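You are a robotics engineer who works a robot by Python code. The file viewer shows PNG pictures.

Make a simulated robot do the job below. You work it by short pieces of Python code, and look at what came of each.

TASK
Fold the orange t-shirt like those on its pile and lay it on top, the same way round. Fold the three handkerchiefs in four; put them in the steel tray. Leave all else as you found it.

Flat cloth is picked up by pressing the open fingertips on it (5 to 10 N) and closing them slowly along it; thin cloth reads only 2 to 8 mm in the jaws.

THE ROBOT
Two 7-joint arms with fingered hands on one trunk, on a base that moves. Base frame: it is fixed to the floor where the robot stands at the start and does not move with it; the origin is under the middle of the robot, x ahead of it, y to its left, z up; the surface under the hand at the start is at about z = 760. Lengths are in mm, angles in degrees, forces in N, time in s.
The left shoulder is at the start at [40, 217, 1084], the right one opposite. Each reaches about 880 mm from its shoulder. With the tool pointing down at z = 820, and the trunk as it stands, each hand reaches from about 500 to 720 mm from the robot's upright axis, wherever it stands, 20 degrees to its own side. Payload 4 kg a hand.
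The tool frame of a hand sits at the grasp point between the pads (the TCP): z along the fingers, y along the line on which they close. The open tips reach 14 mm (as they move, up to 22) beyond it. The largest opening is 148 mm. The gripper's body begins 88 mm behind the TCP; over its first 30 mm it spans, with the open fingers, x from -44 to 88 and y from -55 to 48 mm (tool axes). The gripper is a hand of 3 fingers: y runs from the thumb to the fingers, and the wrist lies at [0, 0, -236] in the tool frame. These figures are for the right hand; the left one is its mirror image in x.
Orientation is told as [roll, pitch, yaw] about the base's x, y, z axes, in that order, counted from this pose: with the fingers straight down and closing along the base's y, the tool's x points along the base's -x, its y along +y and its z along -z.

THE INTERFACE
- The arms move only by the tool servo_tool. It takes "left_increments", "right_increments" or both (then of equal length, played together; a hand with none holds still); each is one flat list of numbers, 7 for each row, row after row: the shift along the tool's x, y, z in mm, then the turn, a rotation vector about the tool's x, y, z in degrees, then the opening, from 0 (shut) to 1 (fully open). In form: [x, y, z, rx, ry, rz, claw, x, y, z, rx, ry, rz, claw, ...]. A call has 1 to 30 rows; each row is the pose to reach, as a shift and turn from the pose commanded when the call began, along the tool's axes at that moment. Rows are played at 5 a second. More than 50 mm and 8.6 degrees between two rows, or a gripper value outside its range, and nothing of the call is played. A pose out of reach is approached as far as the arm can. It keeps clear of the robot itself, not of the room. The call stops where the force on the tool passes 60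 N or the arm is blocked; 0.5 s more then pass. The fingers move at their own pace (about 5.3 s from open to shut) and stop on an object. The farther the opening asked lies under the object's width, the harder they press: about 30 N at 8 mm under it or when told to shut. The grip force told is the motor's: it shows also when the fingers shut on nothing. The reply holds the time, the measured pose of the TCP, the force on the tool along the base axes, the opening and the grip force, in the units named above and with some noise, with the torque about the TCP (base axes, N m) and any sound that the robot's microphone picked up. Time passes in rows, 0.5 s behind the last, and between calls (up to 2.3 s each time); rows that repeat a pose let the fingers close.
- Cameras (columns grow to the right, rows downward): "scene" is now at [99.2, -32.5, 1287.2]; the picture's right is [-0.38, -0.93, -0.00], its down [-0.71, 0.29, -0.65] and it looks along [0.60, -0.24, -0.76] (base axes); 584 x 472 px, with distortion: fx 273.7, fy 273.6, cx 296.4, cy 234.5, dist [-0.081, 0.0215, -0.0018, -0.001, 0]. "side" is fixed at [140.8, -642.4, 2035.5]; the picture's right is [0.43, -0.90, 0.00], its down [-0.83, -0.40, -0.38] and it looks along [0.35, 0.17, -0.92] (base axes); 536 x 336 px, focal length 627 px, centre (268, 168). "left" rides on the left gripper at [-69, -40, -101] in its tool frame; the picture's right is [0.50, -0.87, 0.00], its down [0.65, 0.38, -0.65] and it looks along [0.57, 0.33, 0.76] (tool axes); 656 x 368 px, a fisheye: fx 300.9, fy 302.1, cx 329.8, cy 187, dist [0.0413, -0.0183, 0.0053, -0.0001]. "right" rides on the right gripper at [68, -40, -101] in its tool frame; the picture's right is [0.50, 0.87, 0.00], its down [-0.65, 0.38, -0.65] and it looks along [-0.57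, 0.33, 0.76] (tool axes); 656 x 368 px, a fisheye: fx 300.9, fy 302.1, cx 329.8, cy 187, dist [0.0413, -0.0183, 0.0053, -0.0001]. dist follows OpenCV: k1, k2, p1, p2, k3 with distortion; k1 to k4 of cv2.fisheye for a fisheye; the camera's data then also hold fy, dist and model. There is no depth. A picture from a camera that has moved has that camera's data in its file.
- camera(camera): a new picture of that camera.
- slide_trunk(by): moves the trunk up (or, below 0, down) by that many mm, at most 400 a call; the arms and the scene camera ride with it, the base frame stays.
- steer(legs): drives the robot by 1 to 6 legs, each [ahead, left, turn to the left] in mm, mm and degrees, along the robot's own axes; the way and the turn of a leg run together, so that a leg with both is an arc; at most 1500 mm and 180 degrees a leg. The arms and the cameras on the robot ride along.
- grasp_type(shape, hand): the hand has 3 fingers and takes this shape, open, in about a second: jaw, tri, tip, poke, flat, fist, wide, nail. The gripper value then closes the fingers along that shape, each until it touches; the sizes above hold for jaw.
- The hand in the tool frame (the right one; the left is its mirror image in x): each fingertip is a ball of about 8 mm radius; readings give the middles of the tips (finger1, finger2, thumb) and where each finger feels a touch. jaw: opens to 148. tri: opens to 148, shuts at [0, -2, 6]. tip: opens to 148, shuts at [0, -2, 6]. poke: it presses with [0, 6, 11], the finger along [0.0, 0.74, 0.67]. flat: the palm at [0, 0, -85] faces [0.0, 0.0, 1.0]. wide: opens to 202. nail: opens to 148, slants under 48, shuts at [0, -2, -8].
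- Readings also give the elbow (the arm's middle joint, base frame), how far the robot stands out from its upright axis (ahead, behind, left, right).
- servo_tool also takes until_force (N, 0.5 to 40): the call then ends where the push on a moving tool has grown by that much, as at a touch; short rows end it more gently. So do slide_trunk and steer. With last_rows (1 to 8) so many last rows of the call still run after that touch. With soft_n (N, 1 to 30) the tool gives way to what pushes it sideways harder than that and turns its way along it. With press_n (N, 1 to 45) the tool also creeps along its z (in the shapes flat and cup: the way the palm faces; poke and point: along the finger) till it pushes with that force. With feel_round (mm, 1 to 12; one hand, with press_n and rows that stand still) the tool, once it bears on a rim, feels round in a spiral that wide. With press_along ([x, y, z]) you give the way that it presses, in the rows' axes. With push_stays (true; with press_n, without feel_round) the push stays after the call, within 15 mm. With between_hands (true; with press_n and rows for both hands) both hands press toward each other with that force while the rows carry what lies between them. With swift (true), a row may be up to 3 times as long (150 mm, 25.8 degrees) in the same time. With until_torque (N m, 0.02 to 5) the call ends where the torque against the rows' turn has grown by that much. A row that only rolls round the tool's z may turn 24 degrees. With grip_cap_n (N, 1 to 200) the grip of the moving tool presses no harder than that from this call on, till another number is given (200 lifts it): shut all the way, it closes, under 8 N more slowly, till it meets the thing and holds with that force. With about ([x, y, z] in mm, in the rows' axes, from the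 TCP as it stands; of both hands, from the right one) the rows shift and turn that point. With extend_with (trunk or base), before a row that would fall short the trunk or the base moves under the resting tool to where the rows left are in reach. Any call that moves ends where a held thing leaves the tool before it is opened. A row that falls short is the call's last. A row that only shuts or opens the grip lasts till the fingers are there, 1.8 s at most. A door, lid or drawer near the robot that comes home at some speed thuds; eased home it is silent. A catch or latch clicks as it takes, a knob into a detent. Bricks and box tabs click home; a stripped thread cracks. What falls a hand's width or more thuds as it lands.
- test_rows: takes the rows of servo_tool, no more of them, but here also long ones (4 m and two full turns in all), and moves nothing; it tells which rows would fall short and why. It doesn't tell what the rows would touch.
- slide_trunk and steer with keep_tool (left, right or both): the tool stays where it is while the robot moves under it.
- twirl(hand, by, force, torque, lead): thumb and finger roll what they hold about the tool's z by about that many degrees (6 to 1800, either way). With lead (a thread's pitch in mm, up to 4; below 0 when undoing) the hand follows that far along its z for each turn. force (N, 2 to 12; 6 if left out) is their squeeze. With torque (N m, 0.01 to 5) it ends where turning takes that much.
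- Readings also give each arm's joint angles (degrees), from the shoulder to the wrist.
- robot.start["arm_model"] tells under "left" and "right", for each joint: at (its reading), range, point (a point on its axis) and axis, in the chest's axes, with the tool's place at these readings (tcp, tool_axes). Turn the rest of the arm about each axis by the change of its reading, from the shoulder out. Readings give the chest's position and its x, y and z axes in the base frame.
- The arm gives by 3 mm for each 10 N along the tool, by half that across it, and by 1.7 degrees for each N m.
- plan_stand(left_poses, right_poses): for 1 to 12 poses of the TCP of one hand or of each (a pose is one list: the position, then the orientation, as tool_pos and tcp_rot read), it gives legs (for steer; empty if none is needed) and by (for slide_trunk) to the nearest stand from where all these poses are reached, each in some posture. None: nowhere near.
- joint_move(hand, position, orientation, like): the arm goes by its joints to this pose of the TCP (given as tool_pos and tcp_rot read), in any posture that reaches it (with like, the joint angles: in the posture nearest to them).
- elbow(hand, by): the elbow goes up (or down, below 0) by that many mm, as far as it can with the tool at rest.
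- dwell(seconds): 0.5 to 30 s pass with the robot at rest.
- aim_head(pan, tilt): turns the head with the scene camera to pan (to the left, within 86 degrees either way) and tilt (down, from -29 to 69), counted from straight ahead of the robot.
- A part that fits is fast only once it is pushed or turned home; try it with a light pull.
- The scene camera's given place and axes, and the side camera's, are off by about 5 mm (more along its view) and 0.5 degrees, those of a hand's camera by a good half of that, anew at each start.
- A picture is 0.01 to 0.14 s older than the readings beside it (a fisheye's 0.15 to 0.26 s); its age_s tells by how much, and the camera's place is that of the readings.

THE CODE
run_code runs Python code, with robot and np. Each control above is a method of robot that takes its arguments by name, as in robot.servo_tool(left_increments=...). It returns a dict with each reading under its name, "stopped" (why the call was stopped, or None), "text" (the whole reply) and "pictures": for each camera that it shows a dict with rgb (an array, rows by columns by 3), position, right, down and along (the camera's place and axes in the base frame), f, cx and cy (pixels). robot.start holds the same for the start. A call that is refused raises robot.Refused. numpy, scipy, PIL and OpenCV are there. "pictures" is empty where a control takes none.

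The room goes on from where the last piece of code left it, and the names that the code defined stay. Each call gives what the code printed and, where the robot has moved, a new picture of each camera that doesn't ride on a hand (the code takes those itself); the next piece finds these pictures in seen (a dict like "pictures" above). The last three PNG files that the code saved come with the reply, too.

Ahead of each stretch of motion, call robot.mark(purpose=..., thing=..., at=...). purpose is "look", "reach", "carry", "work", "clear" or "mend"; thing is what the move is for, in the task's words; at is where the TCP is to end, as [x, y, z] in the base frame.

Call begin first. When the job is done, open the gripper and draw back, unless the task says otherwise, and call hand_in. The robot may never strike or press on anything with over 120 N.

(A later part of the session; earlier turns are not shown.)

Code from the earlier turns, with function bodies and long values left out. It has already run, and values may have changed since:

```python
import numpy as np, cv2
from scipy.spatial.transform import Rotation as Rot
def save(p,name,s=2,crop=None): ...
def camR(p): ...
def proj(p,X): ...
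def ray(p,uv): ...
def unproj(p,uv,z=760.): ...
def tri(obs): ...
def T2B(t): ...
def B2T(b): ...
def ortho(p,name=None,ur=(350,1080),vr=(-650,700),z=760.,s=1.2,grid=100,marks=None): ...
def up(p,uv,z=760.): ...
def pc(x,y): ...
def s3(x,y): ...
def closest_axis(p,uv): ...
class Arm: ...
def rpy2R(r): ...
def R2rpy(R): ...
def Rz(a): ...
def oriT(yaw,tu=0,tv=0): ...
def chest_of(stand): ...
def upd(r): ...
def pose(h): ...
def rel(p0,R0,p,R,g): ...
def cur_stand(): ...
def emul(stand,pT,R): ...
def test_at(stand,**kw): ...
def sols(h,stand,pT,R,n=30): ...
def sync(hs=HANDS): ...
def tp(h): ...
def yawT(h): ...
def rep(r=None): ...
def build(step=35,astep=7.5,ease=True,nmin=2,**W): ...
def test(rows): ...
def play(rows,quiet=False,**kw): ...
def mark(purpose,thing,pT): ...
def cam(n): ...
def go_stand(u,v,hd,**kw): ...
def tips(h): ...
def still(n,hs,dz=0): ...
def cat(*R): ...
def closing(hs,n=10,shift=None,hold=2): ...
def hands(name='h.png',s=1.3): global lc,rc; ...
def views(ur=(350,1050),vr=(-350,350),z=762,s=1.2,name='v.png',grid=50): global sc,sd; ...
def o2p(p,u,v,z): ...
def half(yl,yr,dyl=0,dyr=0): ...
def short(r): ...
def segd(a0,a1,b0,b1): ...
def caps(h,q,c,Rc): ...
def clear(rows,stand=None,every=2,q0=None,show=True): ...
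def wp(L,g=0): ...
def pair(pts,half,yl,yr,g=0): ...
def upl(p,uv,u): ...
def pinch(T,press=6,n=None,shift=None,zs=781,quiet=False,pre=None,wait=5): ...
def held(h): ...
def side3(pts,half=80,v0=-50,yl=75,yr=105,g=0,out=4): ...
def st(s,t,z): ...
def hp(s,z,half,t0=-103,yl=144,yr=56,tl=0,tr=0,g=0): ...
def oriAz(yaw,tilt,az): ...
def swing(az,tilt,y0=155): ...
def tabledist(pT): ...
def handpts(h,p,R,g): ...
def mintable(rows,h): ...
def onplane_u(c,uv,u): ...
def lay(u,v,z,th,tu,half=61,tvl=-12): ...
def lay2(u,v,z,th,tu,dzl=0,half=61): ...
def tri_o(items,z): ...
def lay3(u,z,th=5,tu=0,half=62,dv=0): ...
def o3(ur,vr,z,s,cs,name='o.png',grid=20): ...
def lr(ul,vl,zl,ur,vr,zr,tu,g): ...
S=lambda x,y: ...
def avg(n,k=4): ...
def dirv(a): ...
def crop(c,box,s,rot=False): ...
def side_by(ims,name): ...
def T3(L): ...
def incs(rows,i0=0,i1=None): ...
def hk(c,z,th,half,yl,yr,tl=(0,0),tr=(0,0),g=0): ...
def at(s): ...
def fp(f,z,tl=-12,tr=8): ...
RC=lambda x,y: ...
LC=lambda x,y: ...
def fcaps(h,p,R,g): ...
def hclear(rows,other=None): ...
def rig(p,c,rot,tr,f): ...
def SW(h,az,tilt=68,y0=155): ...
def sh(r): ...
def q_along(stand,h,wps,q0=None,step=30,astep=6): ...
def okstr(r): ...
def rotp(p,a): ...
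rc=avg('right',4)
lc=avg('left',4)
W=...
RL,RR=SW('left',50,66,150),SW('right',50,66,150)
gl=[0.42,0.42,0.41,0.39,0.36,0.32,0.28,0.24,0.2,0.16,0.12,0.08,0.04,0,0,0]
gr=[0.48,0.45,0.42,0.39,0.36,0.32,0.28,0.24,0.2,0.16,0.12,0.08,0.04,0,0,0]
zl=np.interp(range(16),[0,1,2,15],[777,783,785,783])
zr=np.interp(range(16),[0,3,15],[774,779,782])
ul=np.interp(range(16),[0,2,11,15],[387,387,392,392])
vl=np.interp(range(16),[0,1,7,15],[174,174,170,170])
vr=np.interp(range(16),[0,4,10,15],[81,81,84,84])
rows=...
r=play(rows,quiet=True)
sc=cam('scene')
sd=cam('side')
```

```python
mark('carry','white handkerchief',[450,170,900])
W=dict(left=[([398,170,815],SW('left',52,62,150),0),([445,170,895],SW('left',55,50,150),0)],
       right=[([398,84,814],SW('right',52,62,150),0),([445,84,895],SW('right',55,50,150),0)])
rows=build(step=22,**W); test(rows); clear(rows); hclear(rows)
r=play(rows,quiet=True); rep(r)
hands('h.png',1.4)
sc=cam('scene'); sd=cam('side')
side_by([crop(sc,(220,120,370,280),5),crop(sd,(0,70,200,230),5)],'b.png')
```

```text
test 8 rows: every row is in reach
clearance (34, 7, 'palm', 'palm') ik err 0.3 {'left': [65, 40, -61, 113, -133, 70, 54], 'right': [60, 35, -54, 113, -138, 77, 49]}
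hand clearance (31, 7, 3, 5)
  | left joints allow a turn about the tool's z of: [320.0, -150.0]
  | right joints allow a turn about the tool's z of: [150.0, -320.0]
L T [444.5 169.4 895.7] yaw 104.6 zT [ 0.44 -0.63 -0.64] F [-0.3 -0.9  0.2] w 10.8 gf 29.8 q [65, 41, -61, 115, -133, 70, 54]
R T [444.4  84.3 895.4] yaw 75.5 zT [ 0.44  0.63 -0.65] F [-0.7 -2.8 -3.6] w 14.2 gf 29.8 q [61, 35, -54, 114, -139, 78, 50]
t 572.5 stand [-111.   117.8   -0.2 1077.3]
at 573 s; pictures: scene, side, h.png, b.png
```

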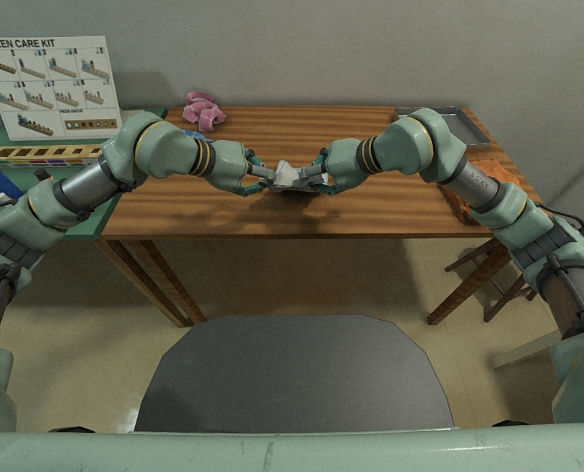

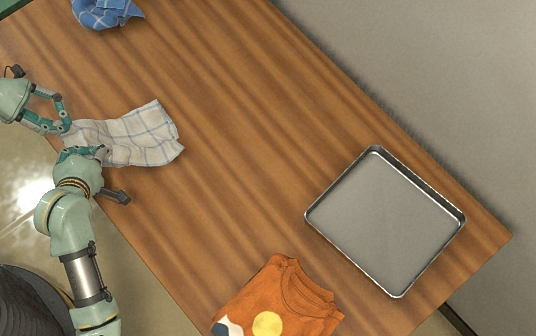

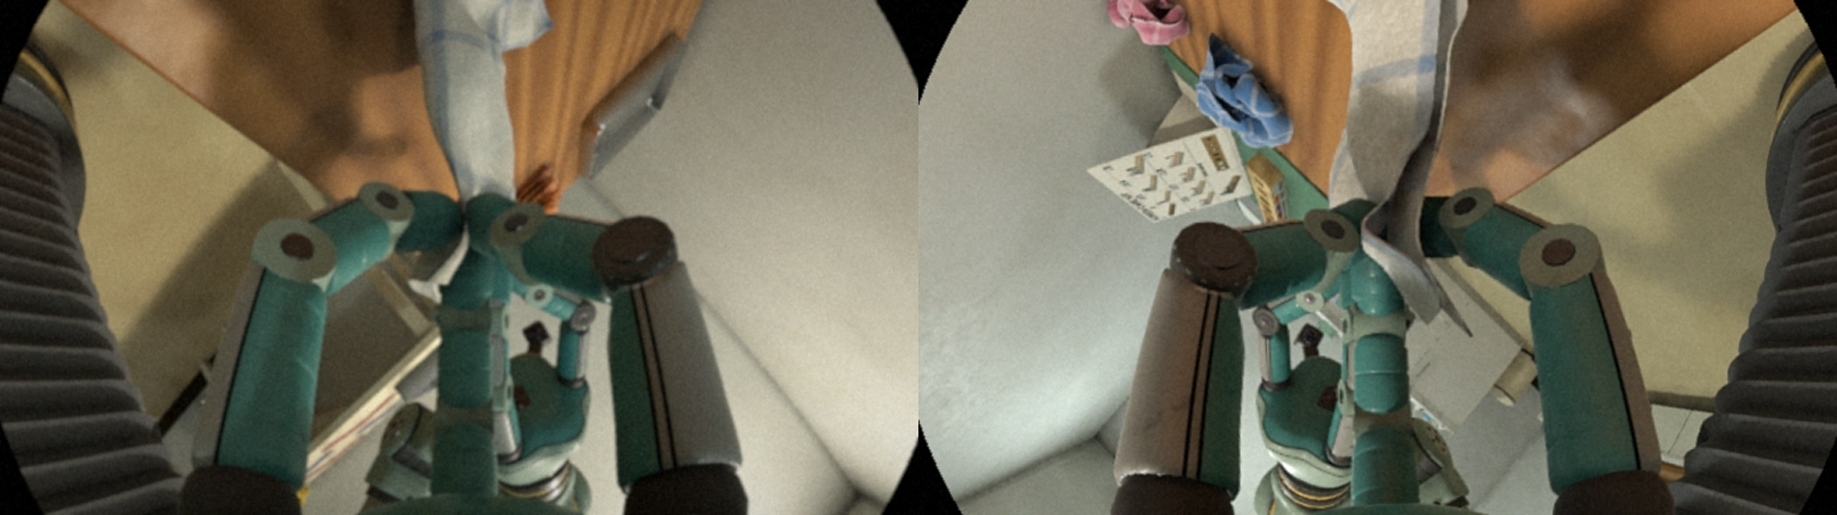

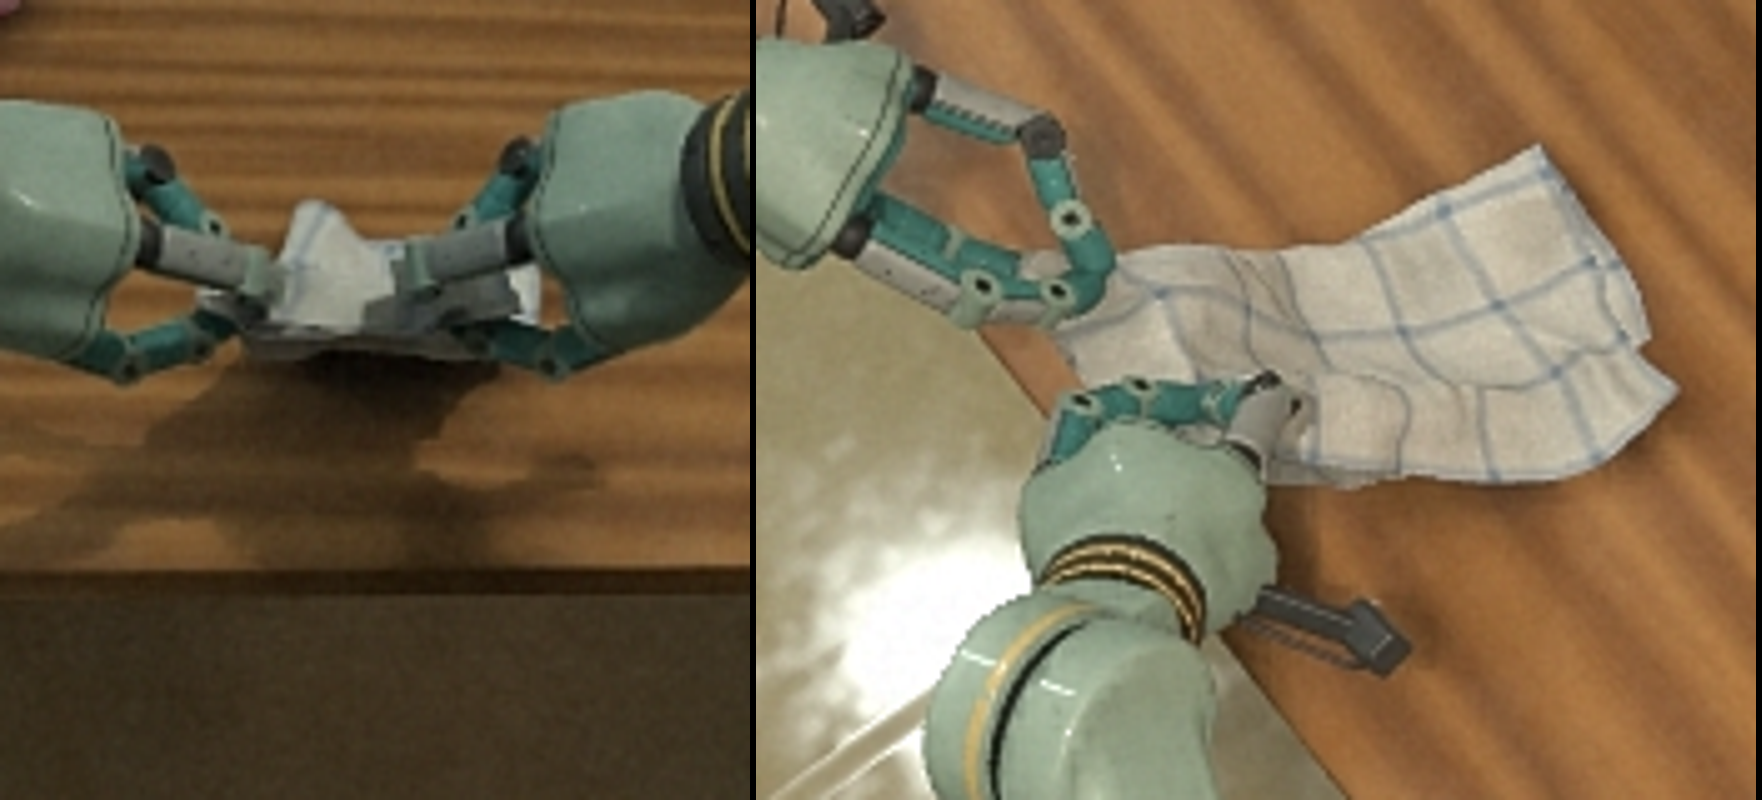

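```python
def RT(ax,a):
    v=T2B(np.array(ax,float)); return Rot.from_rotvec(v/np.linalg.norm(v)*np.radians(a)).as_matrix()
RG={'left':SW('left',50,66,150),'right':SW('right',50,66,150)}
TC=np.array([838,-383.]); TA=np.array([np.cos(np.radians(5)),np.sin(np.radians(5))]); TB=np.array([-TA[1],TA[0]])
def ab(a,b): return TC+a*TA+b*TB
def two(c,z,th,hd=0,half=43,g=0,dl=0,dz=0):
    n=np.array([-np.sin(np.radians(hd)),np.cos(np.radians(hd))]); f=np.array([n[1],-n[0]]); c=np.array(c,float)
    Q=RT([0,0,1],hd)@RT([0,1,0],th)
    return (list(c+half*n+dl*f)+[z+dz],Q@RG['left'],g),(list(c-half*n-dl*f)+[z-dz],Q@RG['right'],g)
def W2(L): return dict(left=[x[0] for x in L],right=[x[1] for x in L])
def traydist(c):
    d=np.array(c[:2])-TC; a,b=d@TA,d@TB
    ea,eb=abs(a)-115,abs(b)-125
    dr=np.hypot(max(ea,0),max(eb,0)) if (ea>0 or eb>0) else -max(ea,eb)
    return min(np.hypot(dr,max(0,c[2]-791)),c[2]-762)
def mintray(rows,h):
    out={}
    for i,(p,R,g) in enumerate(rows[h]):
        for k,(c,rad) in handpts(h,p,R,g).items():
            d=traydist(c)-rad
            if k not in out or d<out[k][0]: out[k]=(round(d),i)
    return out
L=[two(ab(-95,22),1100,40,5),two(ab(-70,22),1020,35,5),two(ab(50,22),895,15,5),two(ab(-30,22),865,15,5),two(ab(-70,22),790,22,5)]
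Wt=W2(L)
for st_ in [(141,-362,0,1077),(141,-375,0,1077)]:
    print(okstr(test_at(st_,left=[(w[0],w[1]) for w in Wt['left']],right=[(w[0],w[1]) for w in Wt['right']])))
for th in (15,22,30):
  for g in (0,0.25):
    l,r_=two(ab(-70,22),788,th,5,g=g); rr={'left':[(T2B(np.array(l[0])),l[1],g)],'right':[(T2B(np.array(r_[0])),r_[1],g)]}
    print(th,g,{k:v[0] for k,v in mintray(rr,'left').items()},{k:v[0] for k,v in mintray(rr,'right').items()})
rows=build(step=32,**W2([two((510,127),985,28),two((520,127),1060,36),two((492,127),1110,40)])); test(rows); clear(rows); hclear(rows)
```

```text
OK
OK
15 0 {'cam': 15, 'body': 1, 'tip0': 17, 'kn0': 19, 'tip1': 19, 'kn1': 32, 'tip2': 8, 'kn2': -8} {'cam': 6, 'body': -1, 'tip0': 17, 'kn0': 44, 'tip1': 8, 'kn1': -8, 'tip2': 19, 'kn2': 32}
15 0.25 {'cam': 15, 'body': 1, 'tip0': 21, 'kn0': 19, 'tip1': 30, 'kn1': 37, 'tip2': -7, 'kn2': -13} {'cam': 6, 'body': -1, 'tip0': 21, 'kn0': 46, 'tip1': -7, 'kn1': -13, 'tip2': 30, 'kn2': 37}
22 0 {'cam': 16, 'body': 6, 'tip0': 15, 'kn0': 16, 'tip1': 19, 'kn1': 38, 'tip2': 8, 'kn2': -10} {'cam': 7, 'body': 5, 'tip0': 15, 'kn0': 41, 'tip1': 8, 'kn1': -10, 'tip2': 19, 'kn2': 38}
22 0.25 {'cam': 16, 'body': 6, 'tip0': 18, 'kn0': 15, 'tip1': 31, 'kn1': 42, 'tip2': -5, 'kn2': -11} {'cam': 7, 'body': 5, 'tip0': 18, 'kn0': 42, 'tip1': -5, 'kn1': -11, 'tip2': 31, 'kn2': 42}
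30 0 {'cam': 18, 'body': 11, 'tip0': 14, 'kn0': 12, 'tip1': 19, 'kn1': 44, 'tip2': 9, 'kn2': -12} {'cam': 8, 'body': 11, 'tip0': 14, 'kn0': 36, 'tip1': 9, 'kn1': -12, 'tip2': 19, 'kn2': 44}
30 0.25 {'cam': 18, 'body': 11, 'tip0': 14, 'kn0': 11, 'tip1': 32, 'kn1': 48, 'tip2': -3, 'kn2': -9} {'cam': 8, 'body': 11, 'tip0': 14, 'kn0': 36, 'tip1': -3, 'kn1': -9, 'tip2': 32, 'kn2': 48}
test 10 rows: every row is in reach
clearance (35, 0, 'palm', 'palm') ik err 0.2 {'left': [94, 28, -58, 75, -106, 98, 50], 'right': [91, 23, -50, 74, -114, 104, 49]}
hand clearance (31, 0, 3, 5)
at 573 s; pictures: scene, side
```

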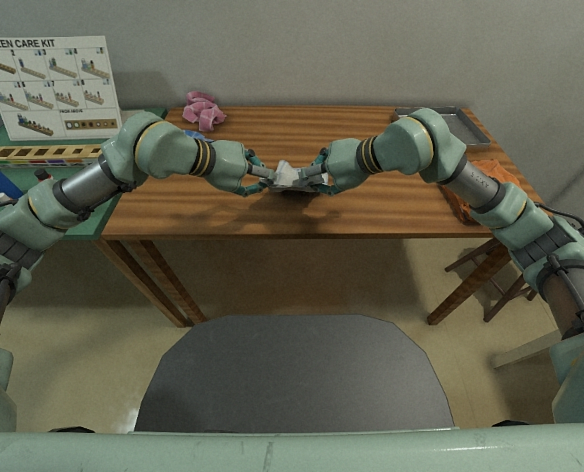

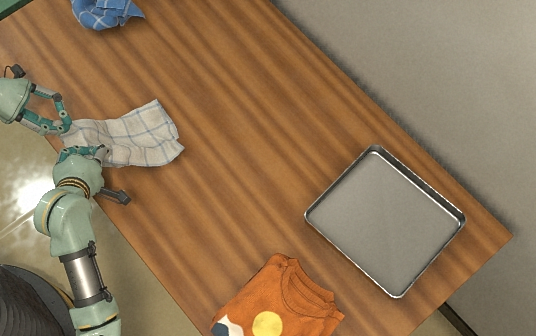

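```python
mark('carry','white handkerchief',[492,170,1110])
r=play(rows,quiet=True); rep(r)
mark('carry','white handkerchief',[744,-322,1110])
r=go_stand(141,-375,0); rep(r)
hands('h.png',1.4)
```

```text
| left joints allow a turn about the tool's z of: [220.0, -150.0]
  | right joints allow a turn about the tool's z of: [140.0, -220.0]
L T [ 491.9  170.  1110.4] yaw 114.0 zT [ 0.19 -0.7  -0.69] F [-0.1 -0.1 -1. ] w 10.6 gf 30.4 q [94, 29, -57, 77, -106, 99, 50]
R T [ 491.9   84.3 1110.1] yaw 66.0 zT [ 0.19  0.7  -0.69] F [-0.5 -2.1 -3.6] w 14.2 gf 30.4 q [91, 24, -50, 76, -114, 104, 50]
t 575.0 stand [-111.   117.8   -0.2 1077.3]
L T [ 739.1 -318.7 1110.9] yaw 114.0 zT [ 0.19 -0.7  -0.69] F [ 0.2 -0.2 -0.7] w 10.6 gf 30.0 q [94, 29, -57, 77, -106, 99, 50]
R T [ 739.3 -404.2 1111.1] yaw 66.2 zT [ 0.19  0.7  -0.69] F [-1.  -2.1 -3.5] w 14.2 gf 30.0 q [91, 24, -50, 76, -114, 104, 50]
t 578.5 stand [ 140.9 -372.     0.  1077.3]
L T [ 739.1 -318.7 1110.9] yaw 114.0 zT [ 0.19 -0.7  -0.69] F [ 0.2 -0.2 -0.7] w 10.6 gf 30.0 q [94, 29, -57, 77, -106, 99, 50]
R T [ 739.3 -404.2 1111.1] yaw 66.2 zT [ 0.19  0.7  -0.69] F [-1.  -2.1 -3.5] w 14.2 gf 30.0 q [91, 24, -50, 76, -114, 104, 50]
t 578.5 stand [ 140.9 -372.     0.  1077.3]
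at 579 s; pictures: scene, side, h.png
```

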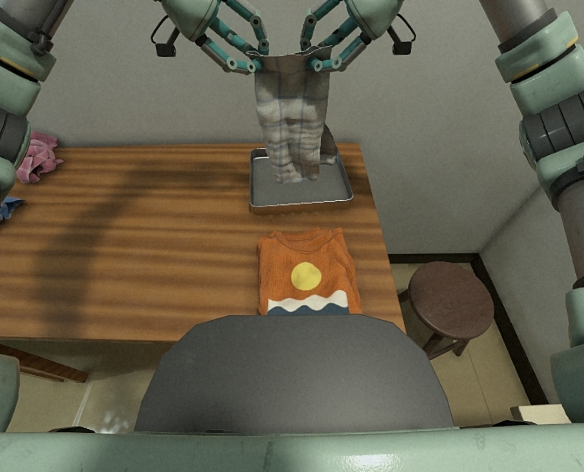

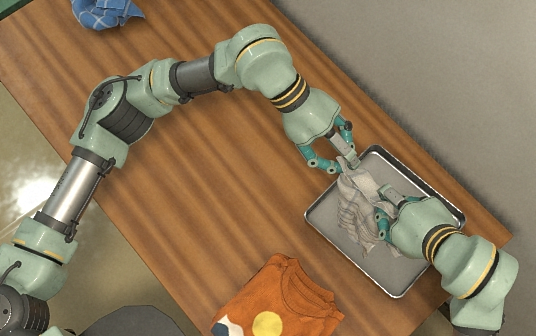

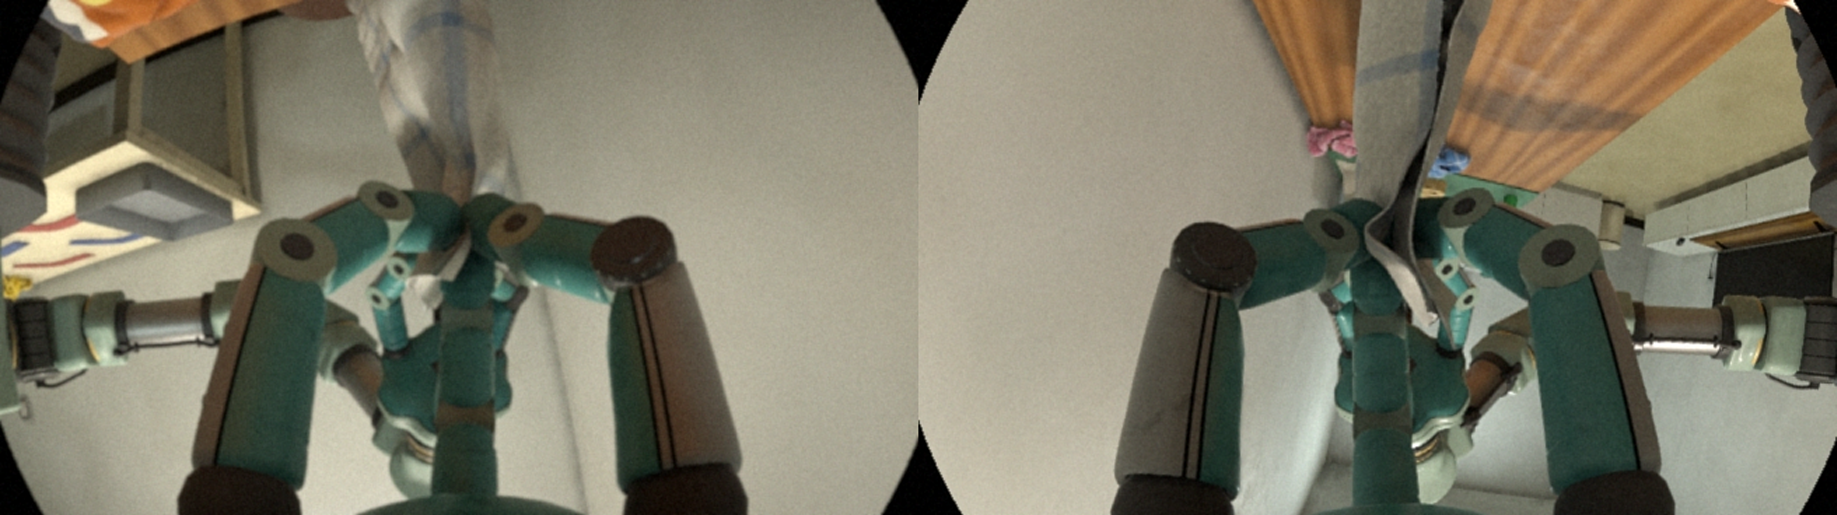

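```python
sc=avg('scene',3); sd=avg('side',3)
side_by([crop(sc,(230,30,370,220),5),crop(sd,(290,120,480,310),5)],'b.png')
```

```text
at 580 s; pictures: b.png
```

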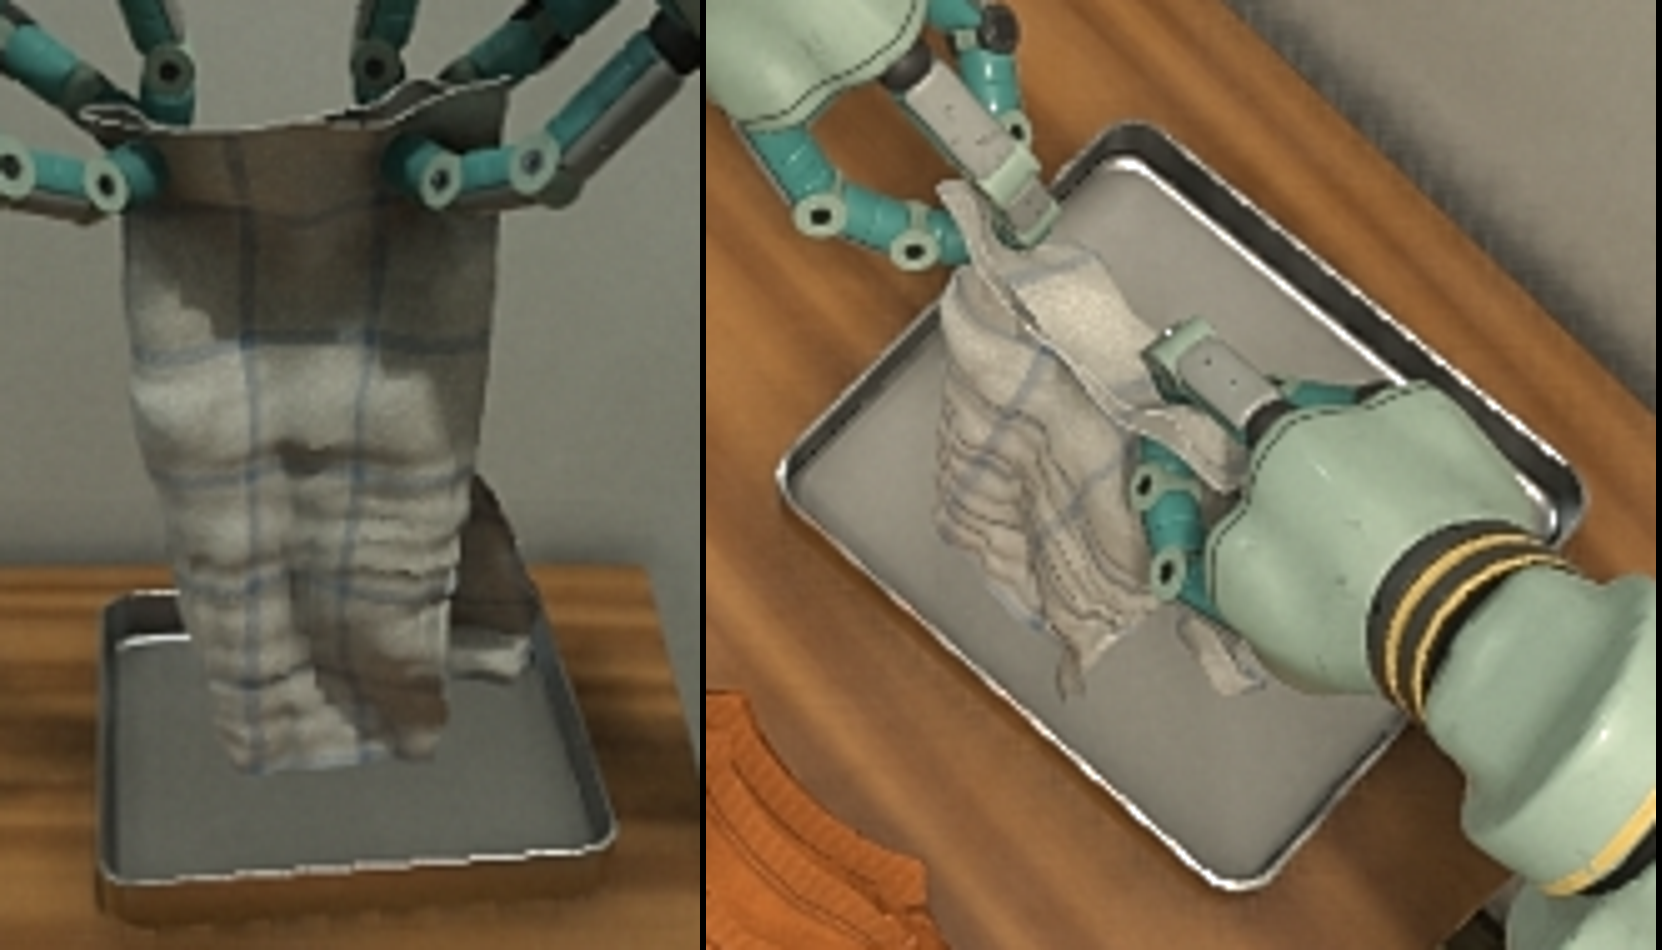

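```python
S_=lambda x,y:(230+x/5,30+y/5); D_=lambda x,y:(290+(x-706)/5,120+y/5)
print('crease bottom',T3([(sc,S_(240,768)),(sd,D_(985,580))]))
print('B blue2',T3([(sc,S_(365,757)),(sd,D_(1040,630))]))
print('B corner',T3([(sc,S_(425,755)),(sd,D_(1063,698))]))
print('A corner',T3([(sc,S_(517,680)),(sd,D_(1225,693))]))
print('A corner2',T3([(sc,S_(535,650)),(sd,D_(1262,680))]))
print('top crease corner',T3([(sc,S_(82,115)),(sd,D_(945,185))]))
print('top raw corner',T3([(sc,S_(510,78)),(sd,D_(1232,492))]))
print('tray corners',T3([(sc,S_(108,882)),(sd,D_(780,480))]),T3([(sc,S_(612,845)),(sd,D_(1235,890))]))
```

```text
crease bottom (array([ 735., -349.,  837.]), [17.3, 17.3])
B blue2 (array([ 733., -394.,  847.]), [2.9, 2.9])
B corner (array([ 717., -421.,  863.]), [3.1, 3.1])
A corner (array([ 762., -463.,  871.]), [0.3, 0.3])
A corner2 (array([ 772., -470.,  880.]), [0.9, 0.9])
top crease corner (array([ 732., -300., 1120.]), [3.3, 3.3])
top raw corner (array([ 724., -434., 1133.]), [2.9, 2.9])
tray corners (array([ 714., -268.,  784.]), [3.5, 3.5]) (array([ 734., -517.,  789.]), [0.3, 0.3])
at 580 s; pictures: none, as the robot has not moved
```

```python
L=[two(ab(-100,42),1045,42,4,dz=3),two(ab(-76,42),1016,40,5,dz=3),two(ab(-36,37),984,35,5,dz=3),two(ab(2,31),946,28,5,dz=2),two(ab(36,27),906,22,5,dz=1)]
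rows=build(step=16,**W2(L)); test(rows); clear(rows); hclear(rows)
mark('work','white handkerchief',L[-1][0][0])
r=play(rows,quiet=True); rep(r)
sc=avg('scene',2); sd=avg('side',2); hands('h.png',1.3)
side_by([crop(sc,(220,90,380,230),6),crop(sd,(290,120,480,310),4.42)],'b.png')
```

```text
test 19 rows: every row is in reach
clearance (41, 18, 'palm', 'palm') ik err 0.1 {'left': [72, 23, -55, 64, -113, 67, 35], 'right': [74, 13, -48, 45, -112, 77, 11]}
hand clearance (39, 0, 3, 5)
  | left joints allow a turn about the tool's z of: [210.0, -160.0]
  | right joints allow a turn about the tool's z of: [170.0, -180.0]
L T [ 868.7 -311.   906.1] yaw 119.0 zT [ 0.45 -0.66 -0.6 ] F [-0.4 -0.5  1.2] w 10.6 gf 30.5 q [72, 24, -56, 66, -113, 66, 37]
R T [ 876.4 -396.9  904.3] yaw 71.3 zT [ 0.33  0.73 -0.6 ] F [-0.8 -3.3 -4.1] w 14.2 gf 30.3 q [74, 14, -50, 47, -111, 76, 13]
t 584.6 stand [ 141.  -372.2    0.  1077.3]
at 585 s; pictures: scene, side, h.png, b.png
```

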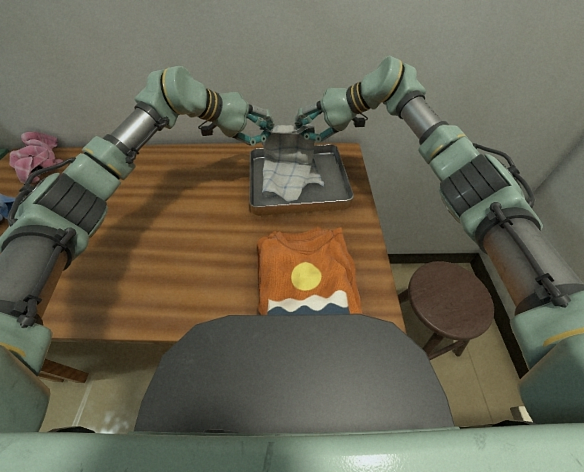

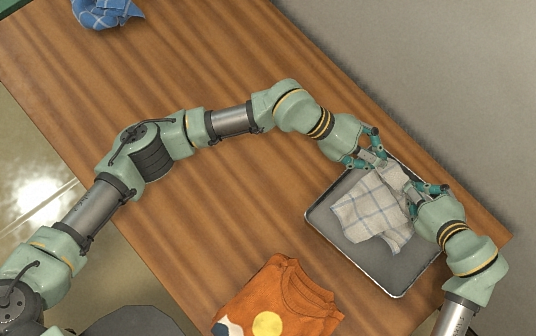

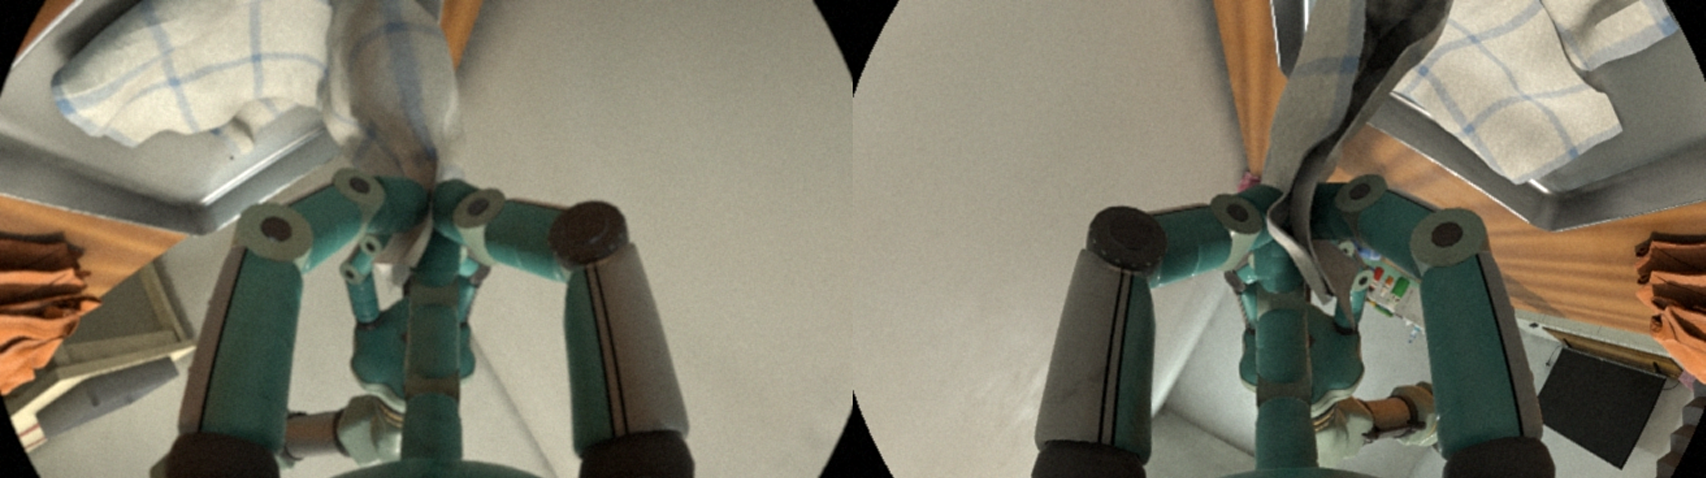

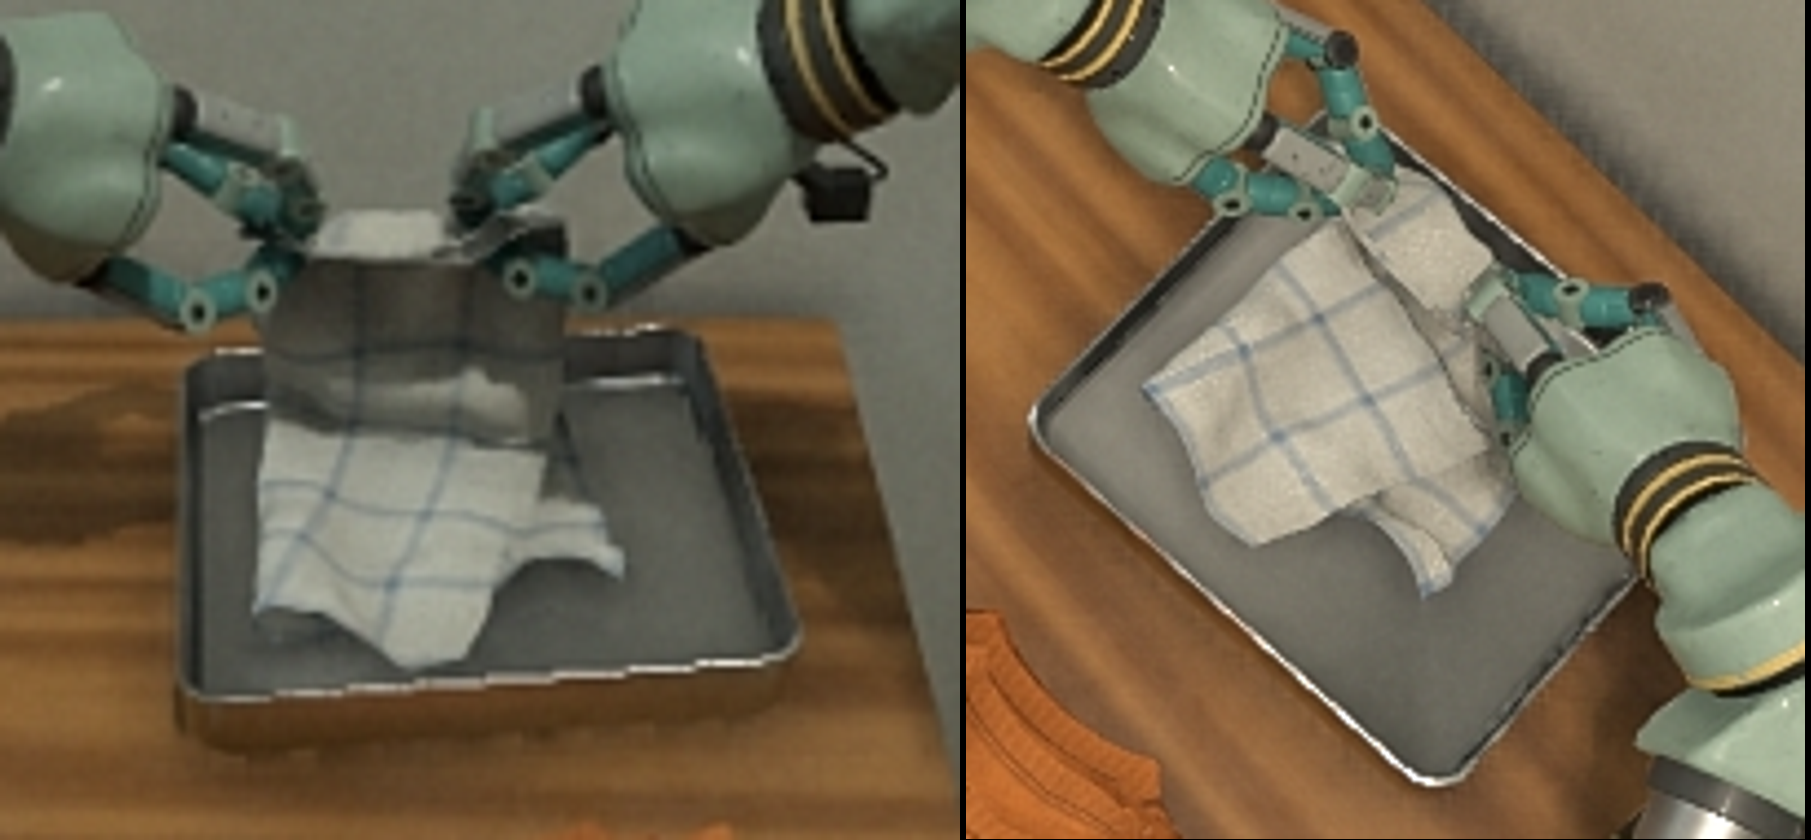

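```python
o3((690,970),(-530,-240),768,1.6,[sd,sc,lc,rc],'o.png',20)
```

```text
at 585 s; pictures: o.png
```

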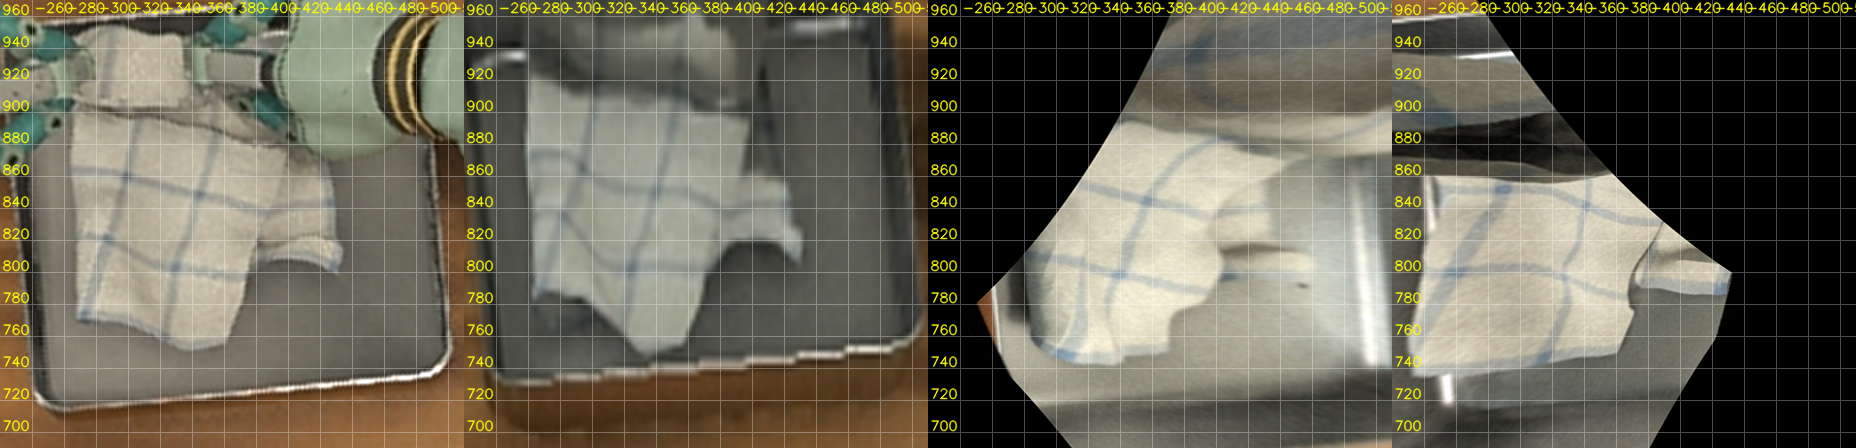

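```python
L=[two(ab(44,18),935,24,5,dz=3),two(ab(44,8),985,30,5,dz=4)]
rows=build(step=16,**W2(L)); test(rows)
mark('mend','white handkerchief',L[-1][0][0])
r=play(rows,quiet=True); rep(r)
sc=avg('scene',2); sd=avg('side',2); hands('h.png',1.3)
side_by([crop(sc,(220,70,380,230),5),crop(sd,(290,120,480,310),4.21)],'b.png')
```

```text
test 8 rows: every row is in reach
  | left joints allow a turn about the tool's z of: [200.0, -160.0]
  | right joints allow a turn about the tool's z of: [180.0, -170.0]
L T [ 878.6 -329.7  988.9] yaw 118.6 zT [ 0.36 -0.67 -0.65] F [-0.1 -0.6 -0.7] w 10.6 gf 29.6 q [85, 18, -59, 51, -109, 79, 33]
R T [ 887.6 -415.6  979.9] yaw 71.4 zT [ 0.24  0.72 -0.64] F [-0.5 -2.9 -4. ] w 14.2 gf 29.7 q [93, 4, -61, 12, -100, 92, -5]
t 587.1 stand [ 141.  -372.2    0.  1077.5]
at 587 s; pictures: scene, side, h.png, b.png
```

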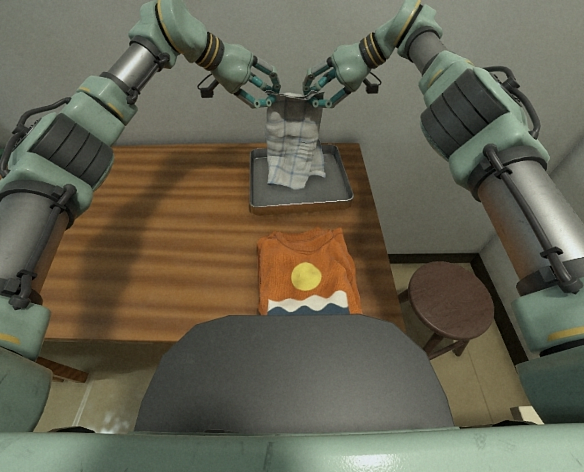

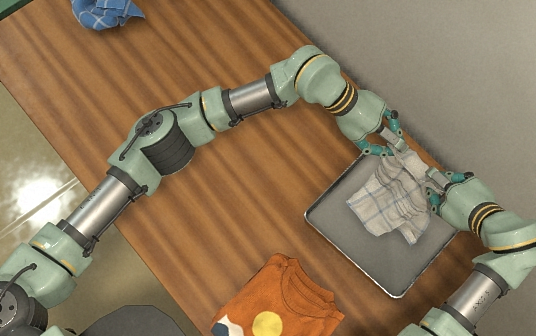

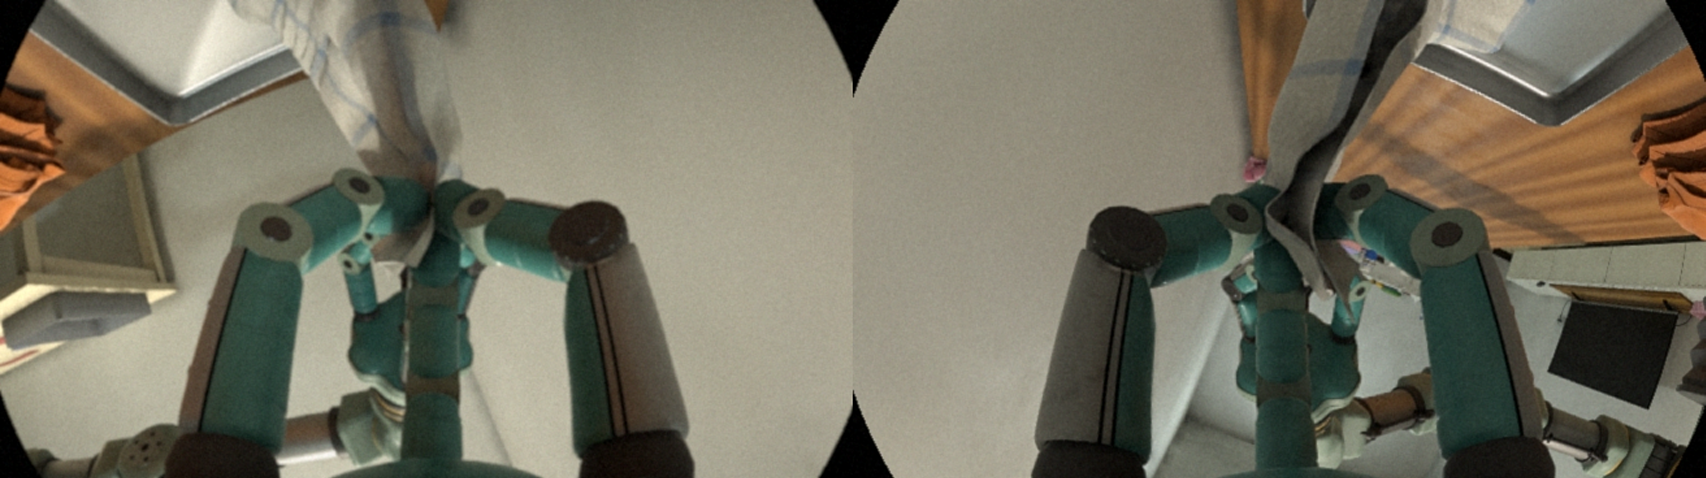

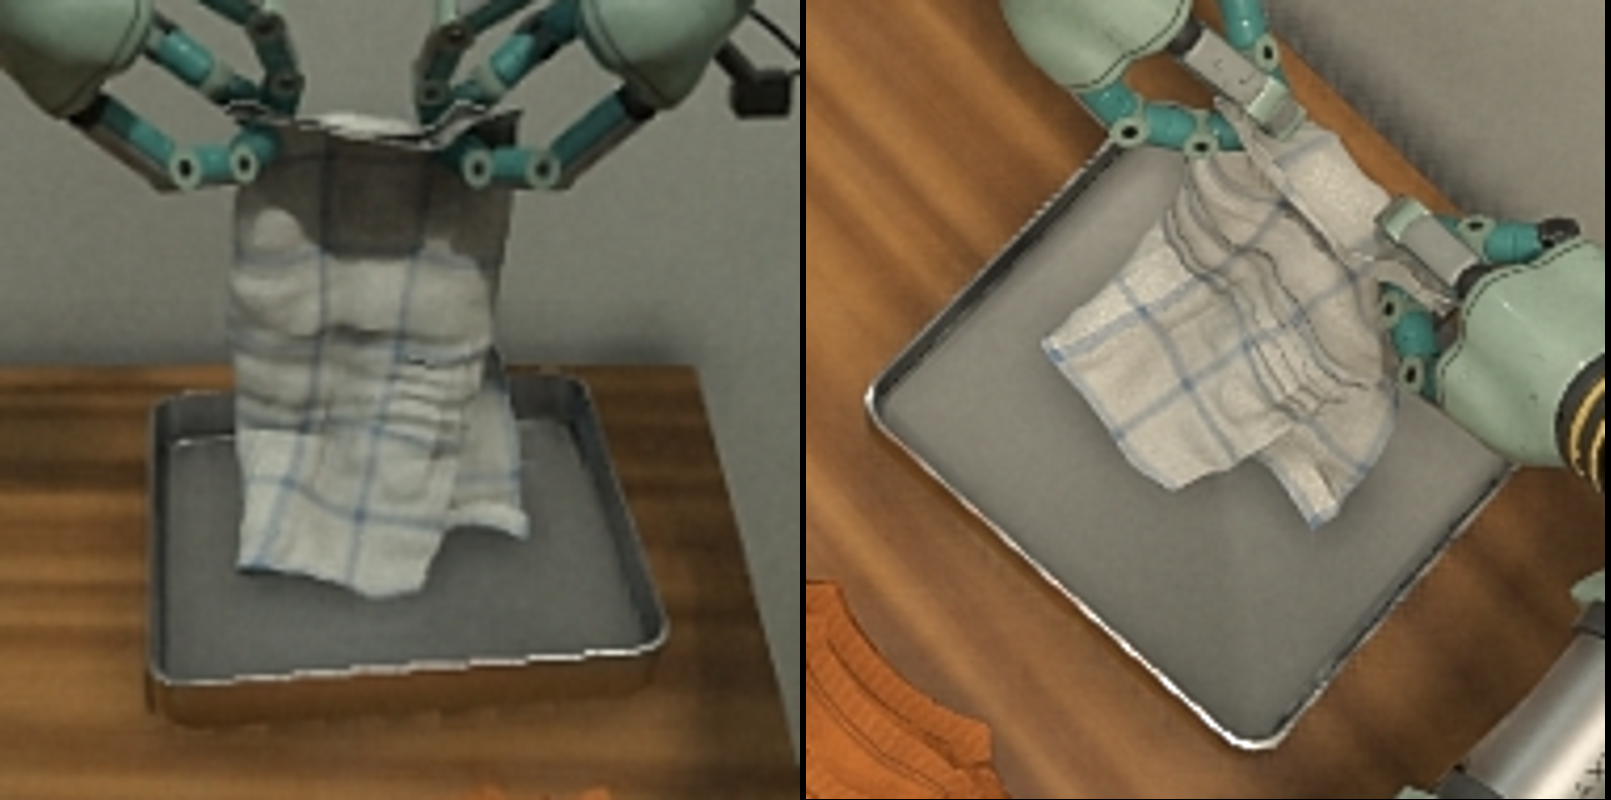

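```python
L=[two((850,-373),1050,35,4,dz=4),two((790,-373),1100,38,2,dz=4),two((765,-373),1105,40,0,dz=4)]
rows=build(step=24,**W2(L)); test(rows)
mark('mend','white handkerchief',L[-1][0][0])
r=play(rows,quiet=True)
mark('mend','white handkerchief',[674,3,1109])
r=go_stand(50,-40,0); rep(r)
sc=avg('scene',3); sd=avg('side',3)
side_by([crop(sc,(220,30,380,230),4),crop(sd,(100,20,340,260),3.33)],'b.png')
```

```text
test 10 rows: every row is in reach
L T [ 675.3    4.  1109. ] yaw 114.0 zT [ 0.19 -0.7  -0.69] F [-0.1 -0.7 -0.7] w 10.6 gf 30.6 q [96, 25, -60, 68, -104, 98, 46]
R T [ 675.3  -82.3 1100.4] yaw 66.2 zT [ 0.19  0.7  -0.69] F [-0.8 -2.5 -3.2] w 14.2 gf 29.7 q [96, 25, -61, 68, -104, 96, 46]
t 593.3 stand [  52.9  -44.    -0.4 1077.5]
L T [ 675.3    4.  1109. ] yaw 114.0 zT [ 0.19 -0.7  -0.69] F [-0.1 -0.7 -0.7] w 10.6 gf 30.6 q [96, 25, -60, 68, -104, 98, 46]
R T [ 675.3  -82.3 1100.4] yaw 66.2 zT [ 0.19  0.7  -0.69] F [-0.8 -2.5 -3.2] w 14.2 gf 29.7 q [96, 25, -61, 68, -104, 96, 46]
t 593.3 stand [  52.9  -44.    -0.4 1077.5]
at 594 s; pictures: scene, side, b.png
```

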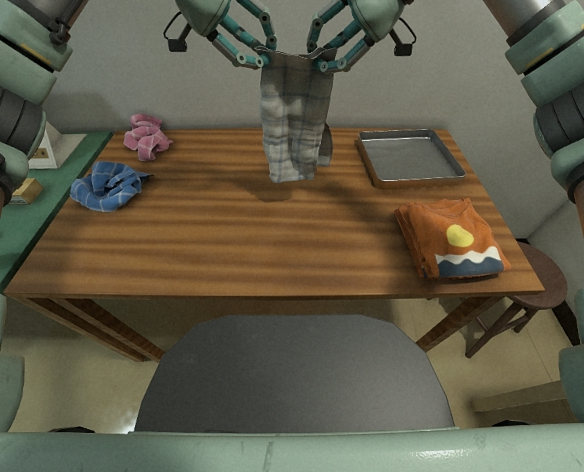

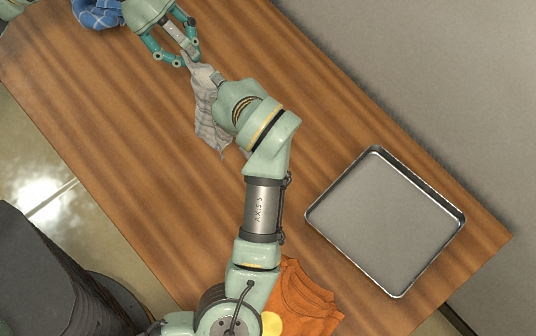

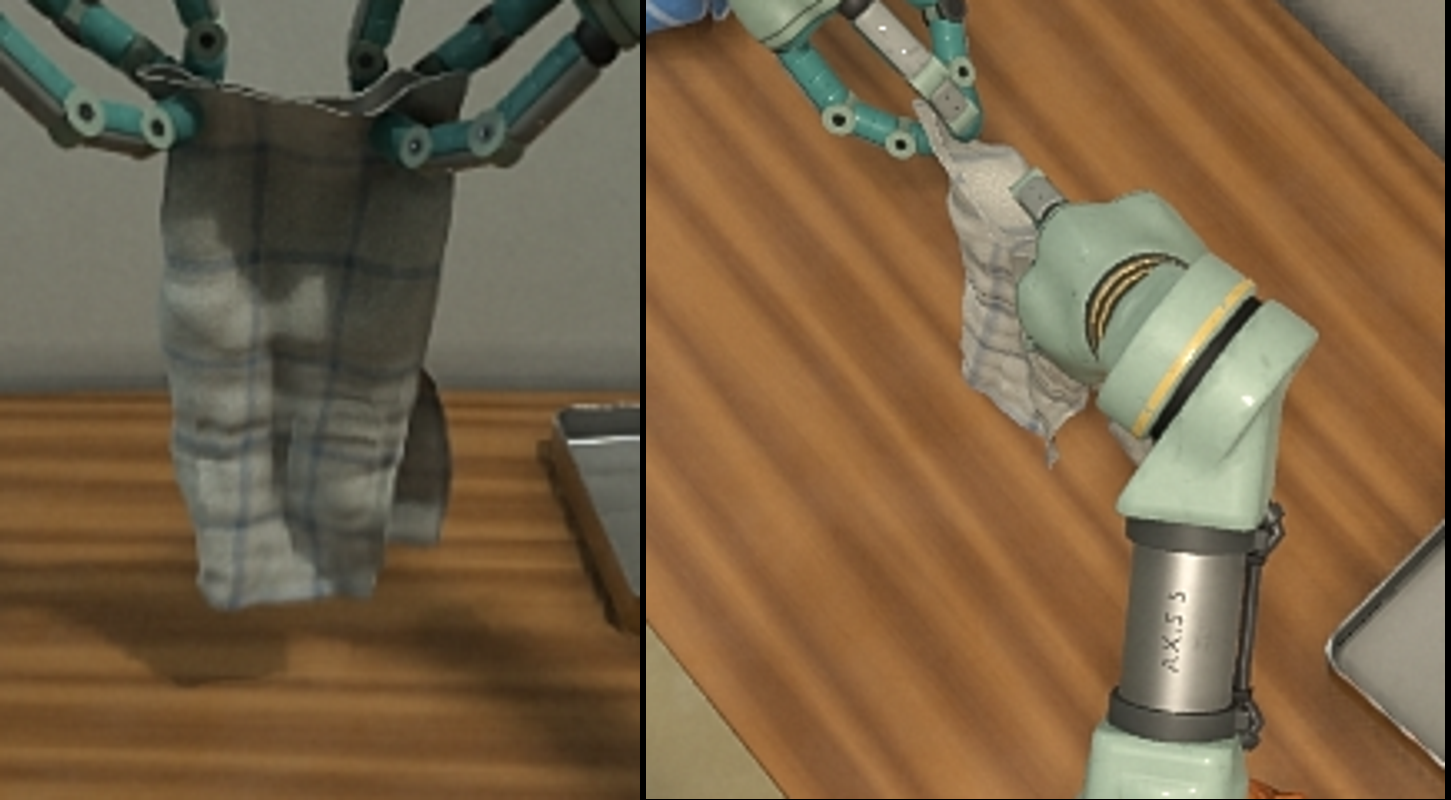

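```python
L=[two((668,-40),1040,42,0,dz=4),two((635,-38),1008,42,0,dz=4),two((570,-34),965,38,0,dz=3),two((500,-30),922,32,0,dz=2,dl=-1),two((440,-28),885,25,0,dz=1,dl=-2)]
rows=build(step=18,**W2(L)); test(rows); clear(rows)
mark('mend','white handkerchief',L[-1][0][0])
r=play(rows,quiet=True); rep(r)
sc=avg('scene',2); sd=avg('side',2); hands('h.png',1.3)
o3((380,700),(-180,120),768,2.4,[sd,sc],'o.png',20)
```

```text
test 22 rows: left hand would fall short: row 22 (row 22: joint 4 at its end (1 is at the shoulder); short by 6.0 mm and 1.0 degrees; the last pose is in reach with the trunk moved by 50.0 mm; with extend_with the robot looks for a place from which the rows are in reach)
clearance (41, 0, 'palm', 'palm') ik err 8.2 {'left': [54, 49, -57, 143, -140, 73, 87], 'right': [58, 47, -62, 143, -144, 73, 92]}
  | left hand out of reach, approached as far as the arm can: row 22 (row 22: joint 4 at its end (1 is at the shoulder); short by 6.0 mm and 1.0 degrees)
  | left joints allow a turn about the tool's z of: [320.0, -130.0]
  | right joints allow a turn about the tool's z of: [120.0, -310.0]
L T [443.3  14.6 887.9] yaw 113.2 zT [ 0.35 -0.7  -0.62] F [-0.2 -1.  -0.4] w 10.6 gf 30.0 q [55, 50, -58, 144, -140, 73, 89]
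R T [441.9 -72.2 884. ] yaw 66.3 zT [ 0.36  0.7  -0.62] F [-1.1 -3.2 -3.7] w 14.2 gf 30.4 q [57, 46, -61, 144, -146, 75, 92]
t 600.0 stand [  52.8  -44.    -0.4 1077.5]
at 600 s; pictures: scene, side, h.png, o.png
```

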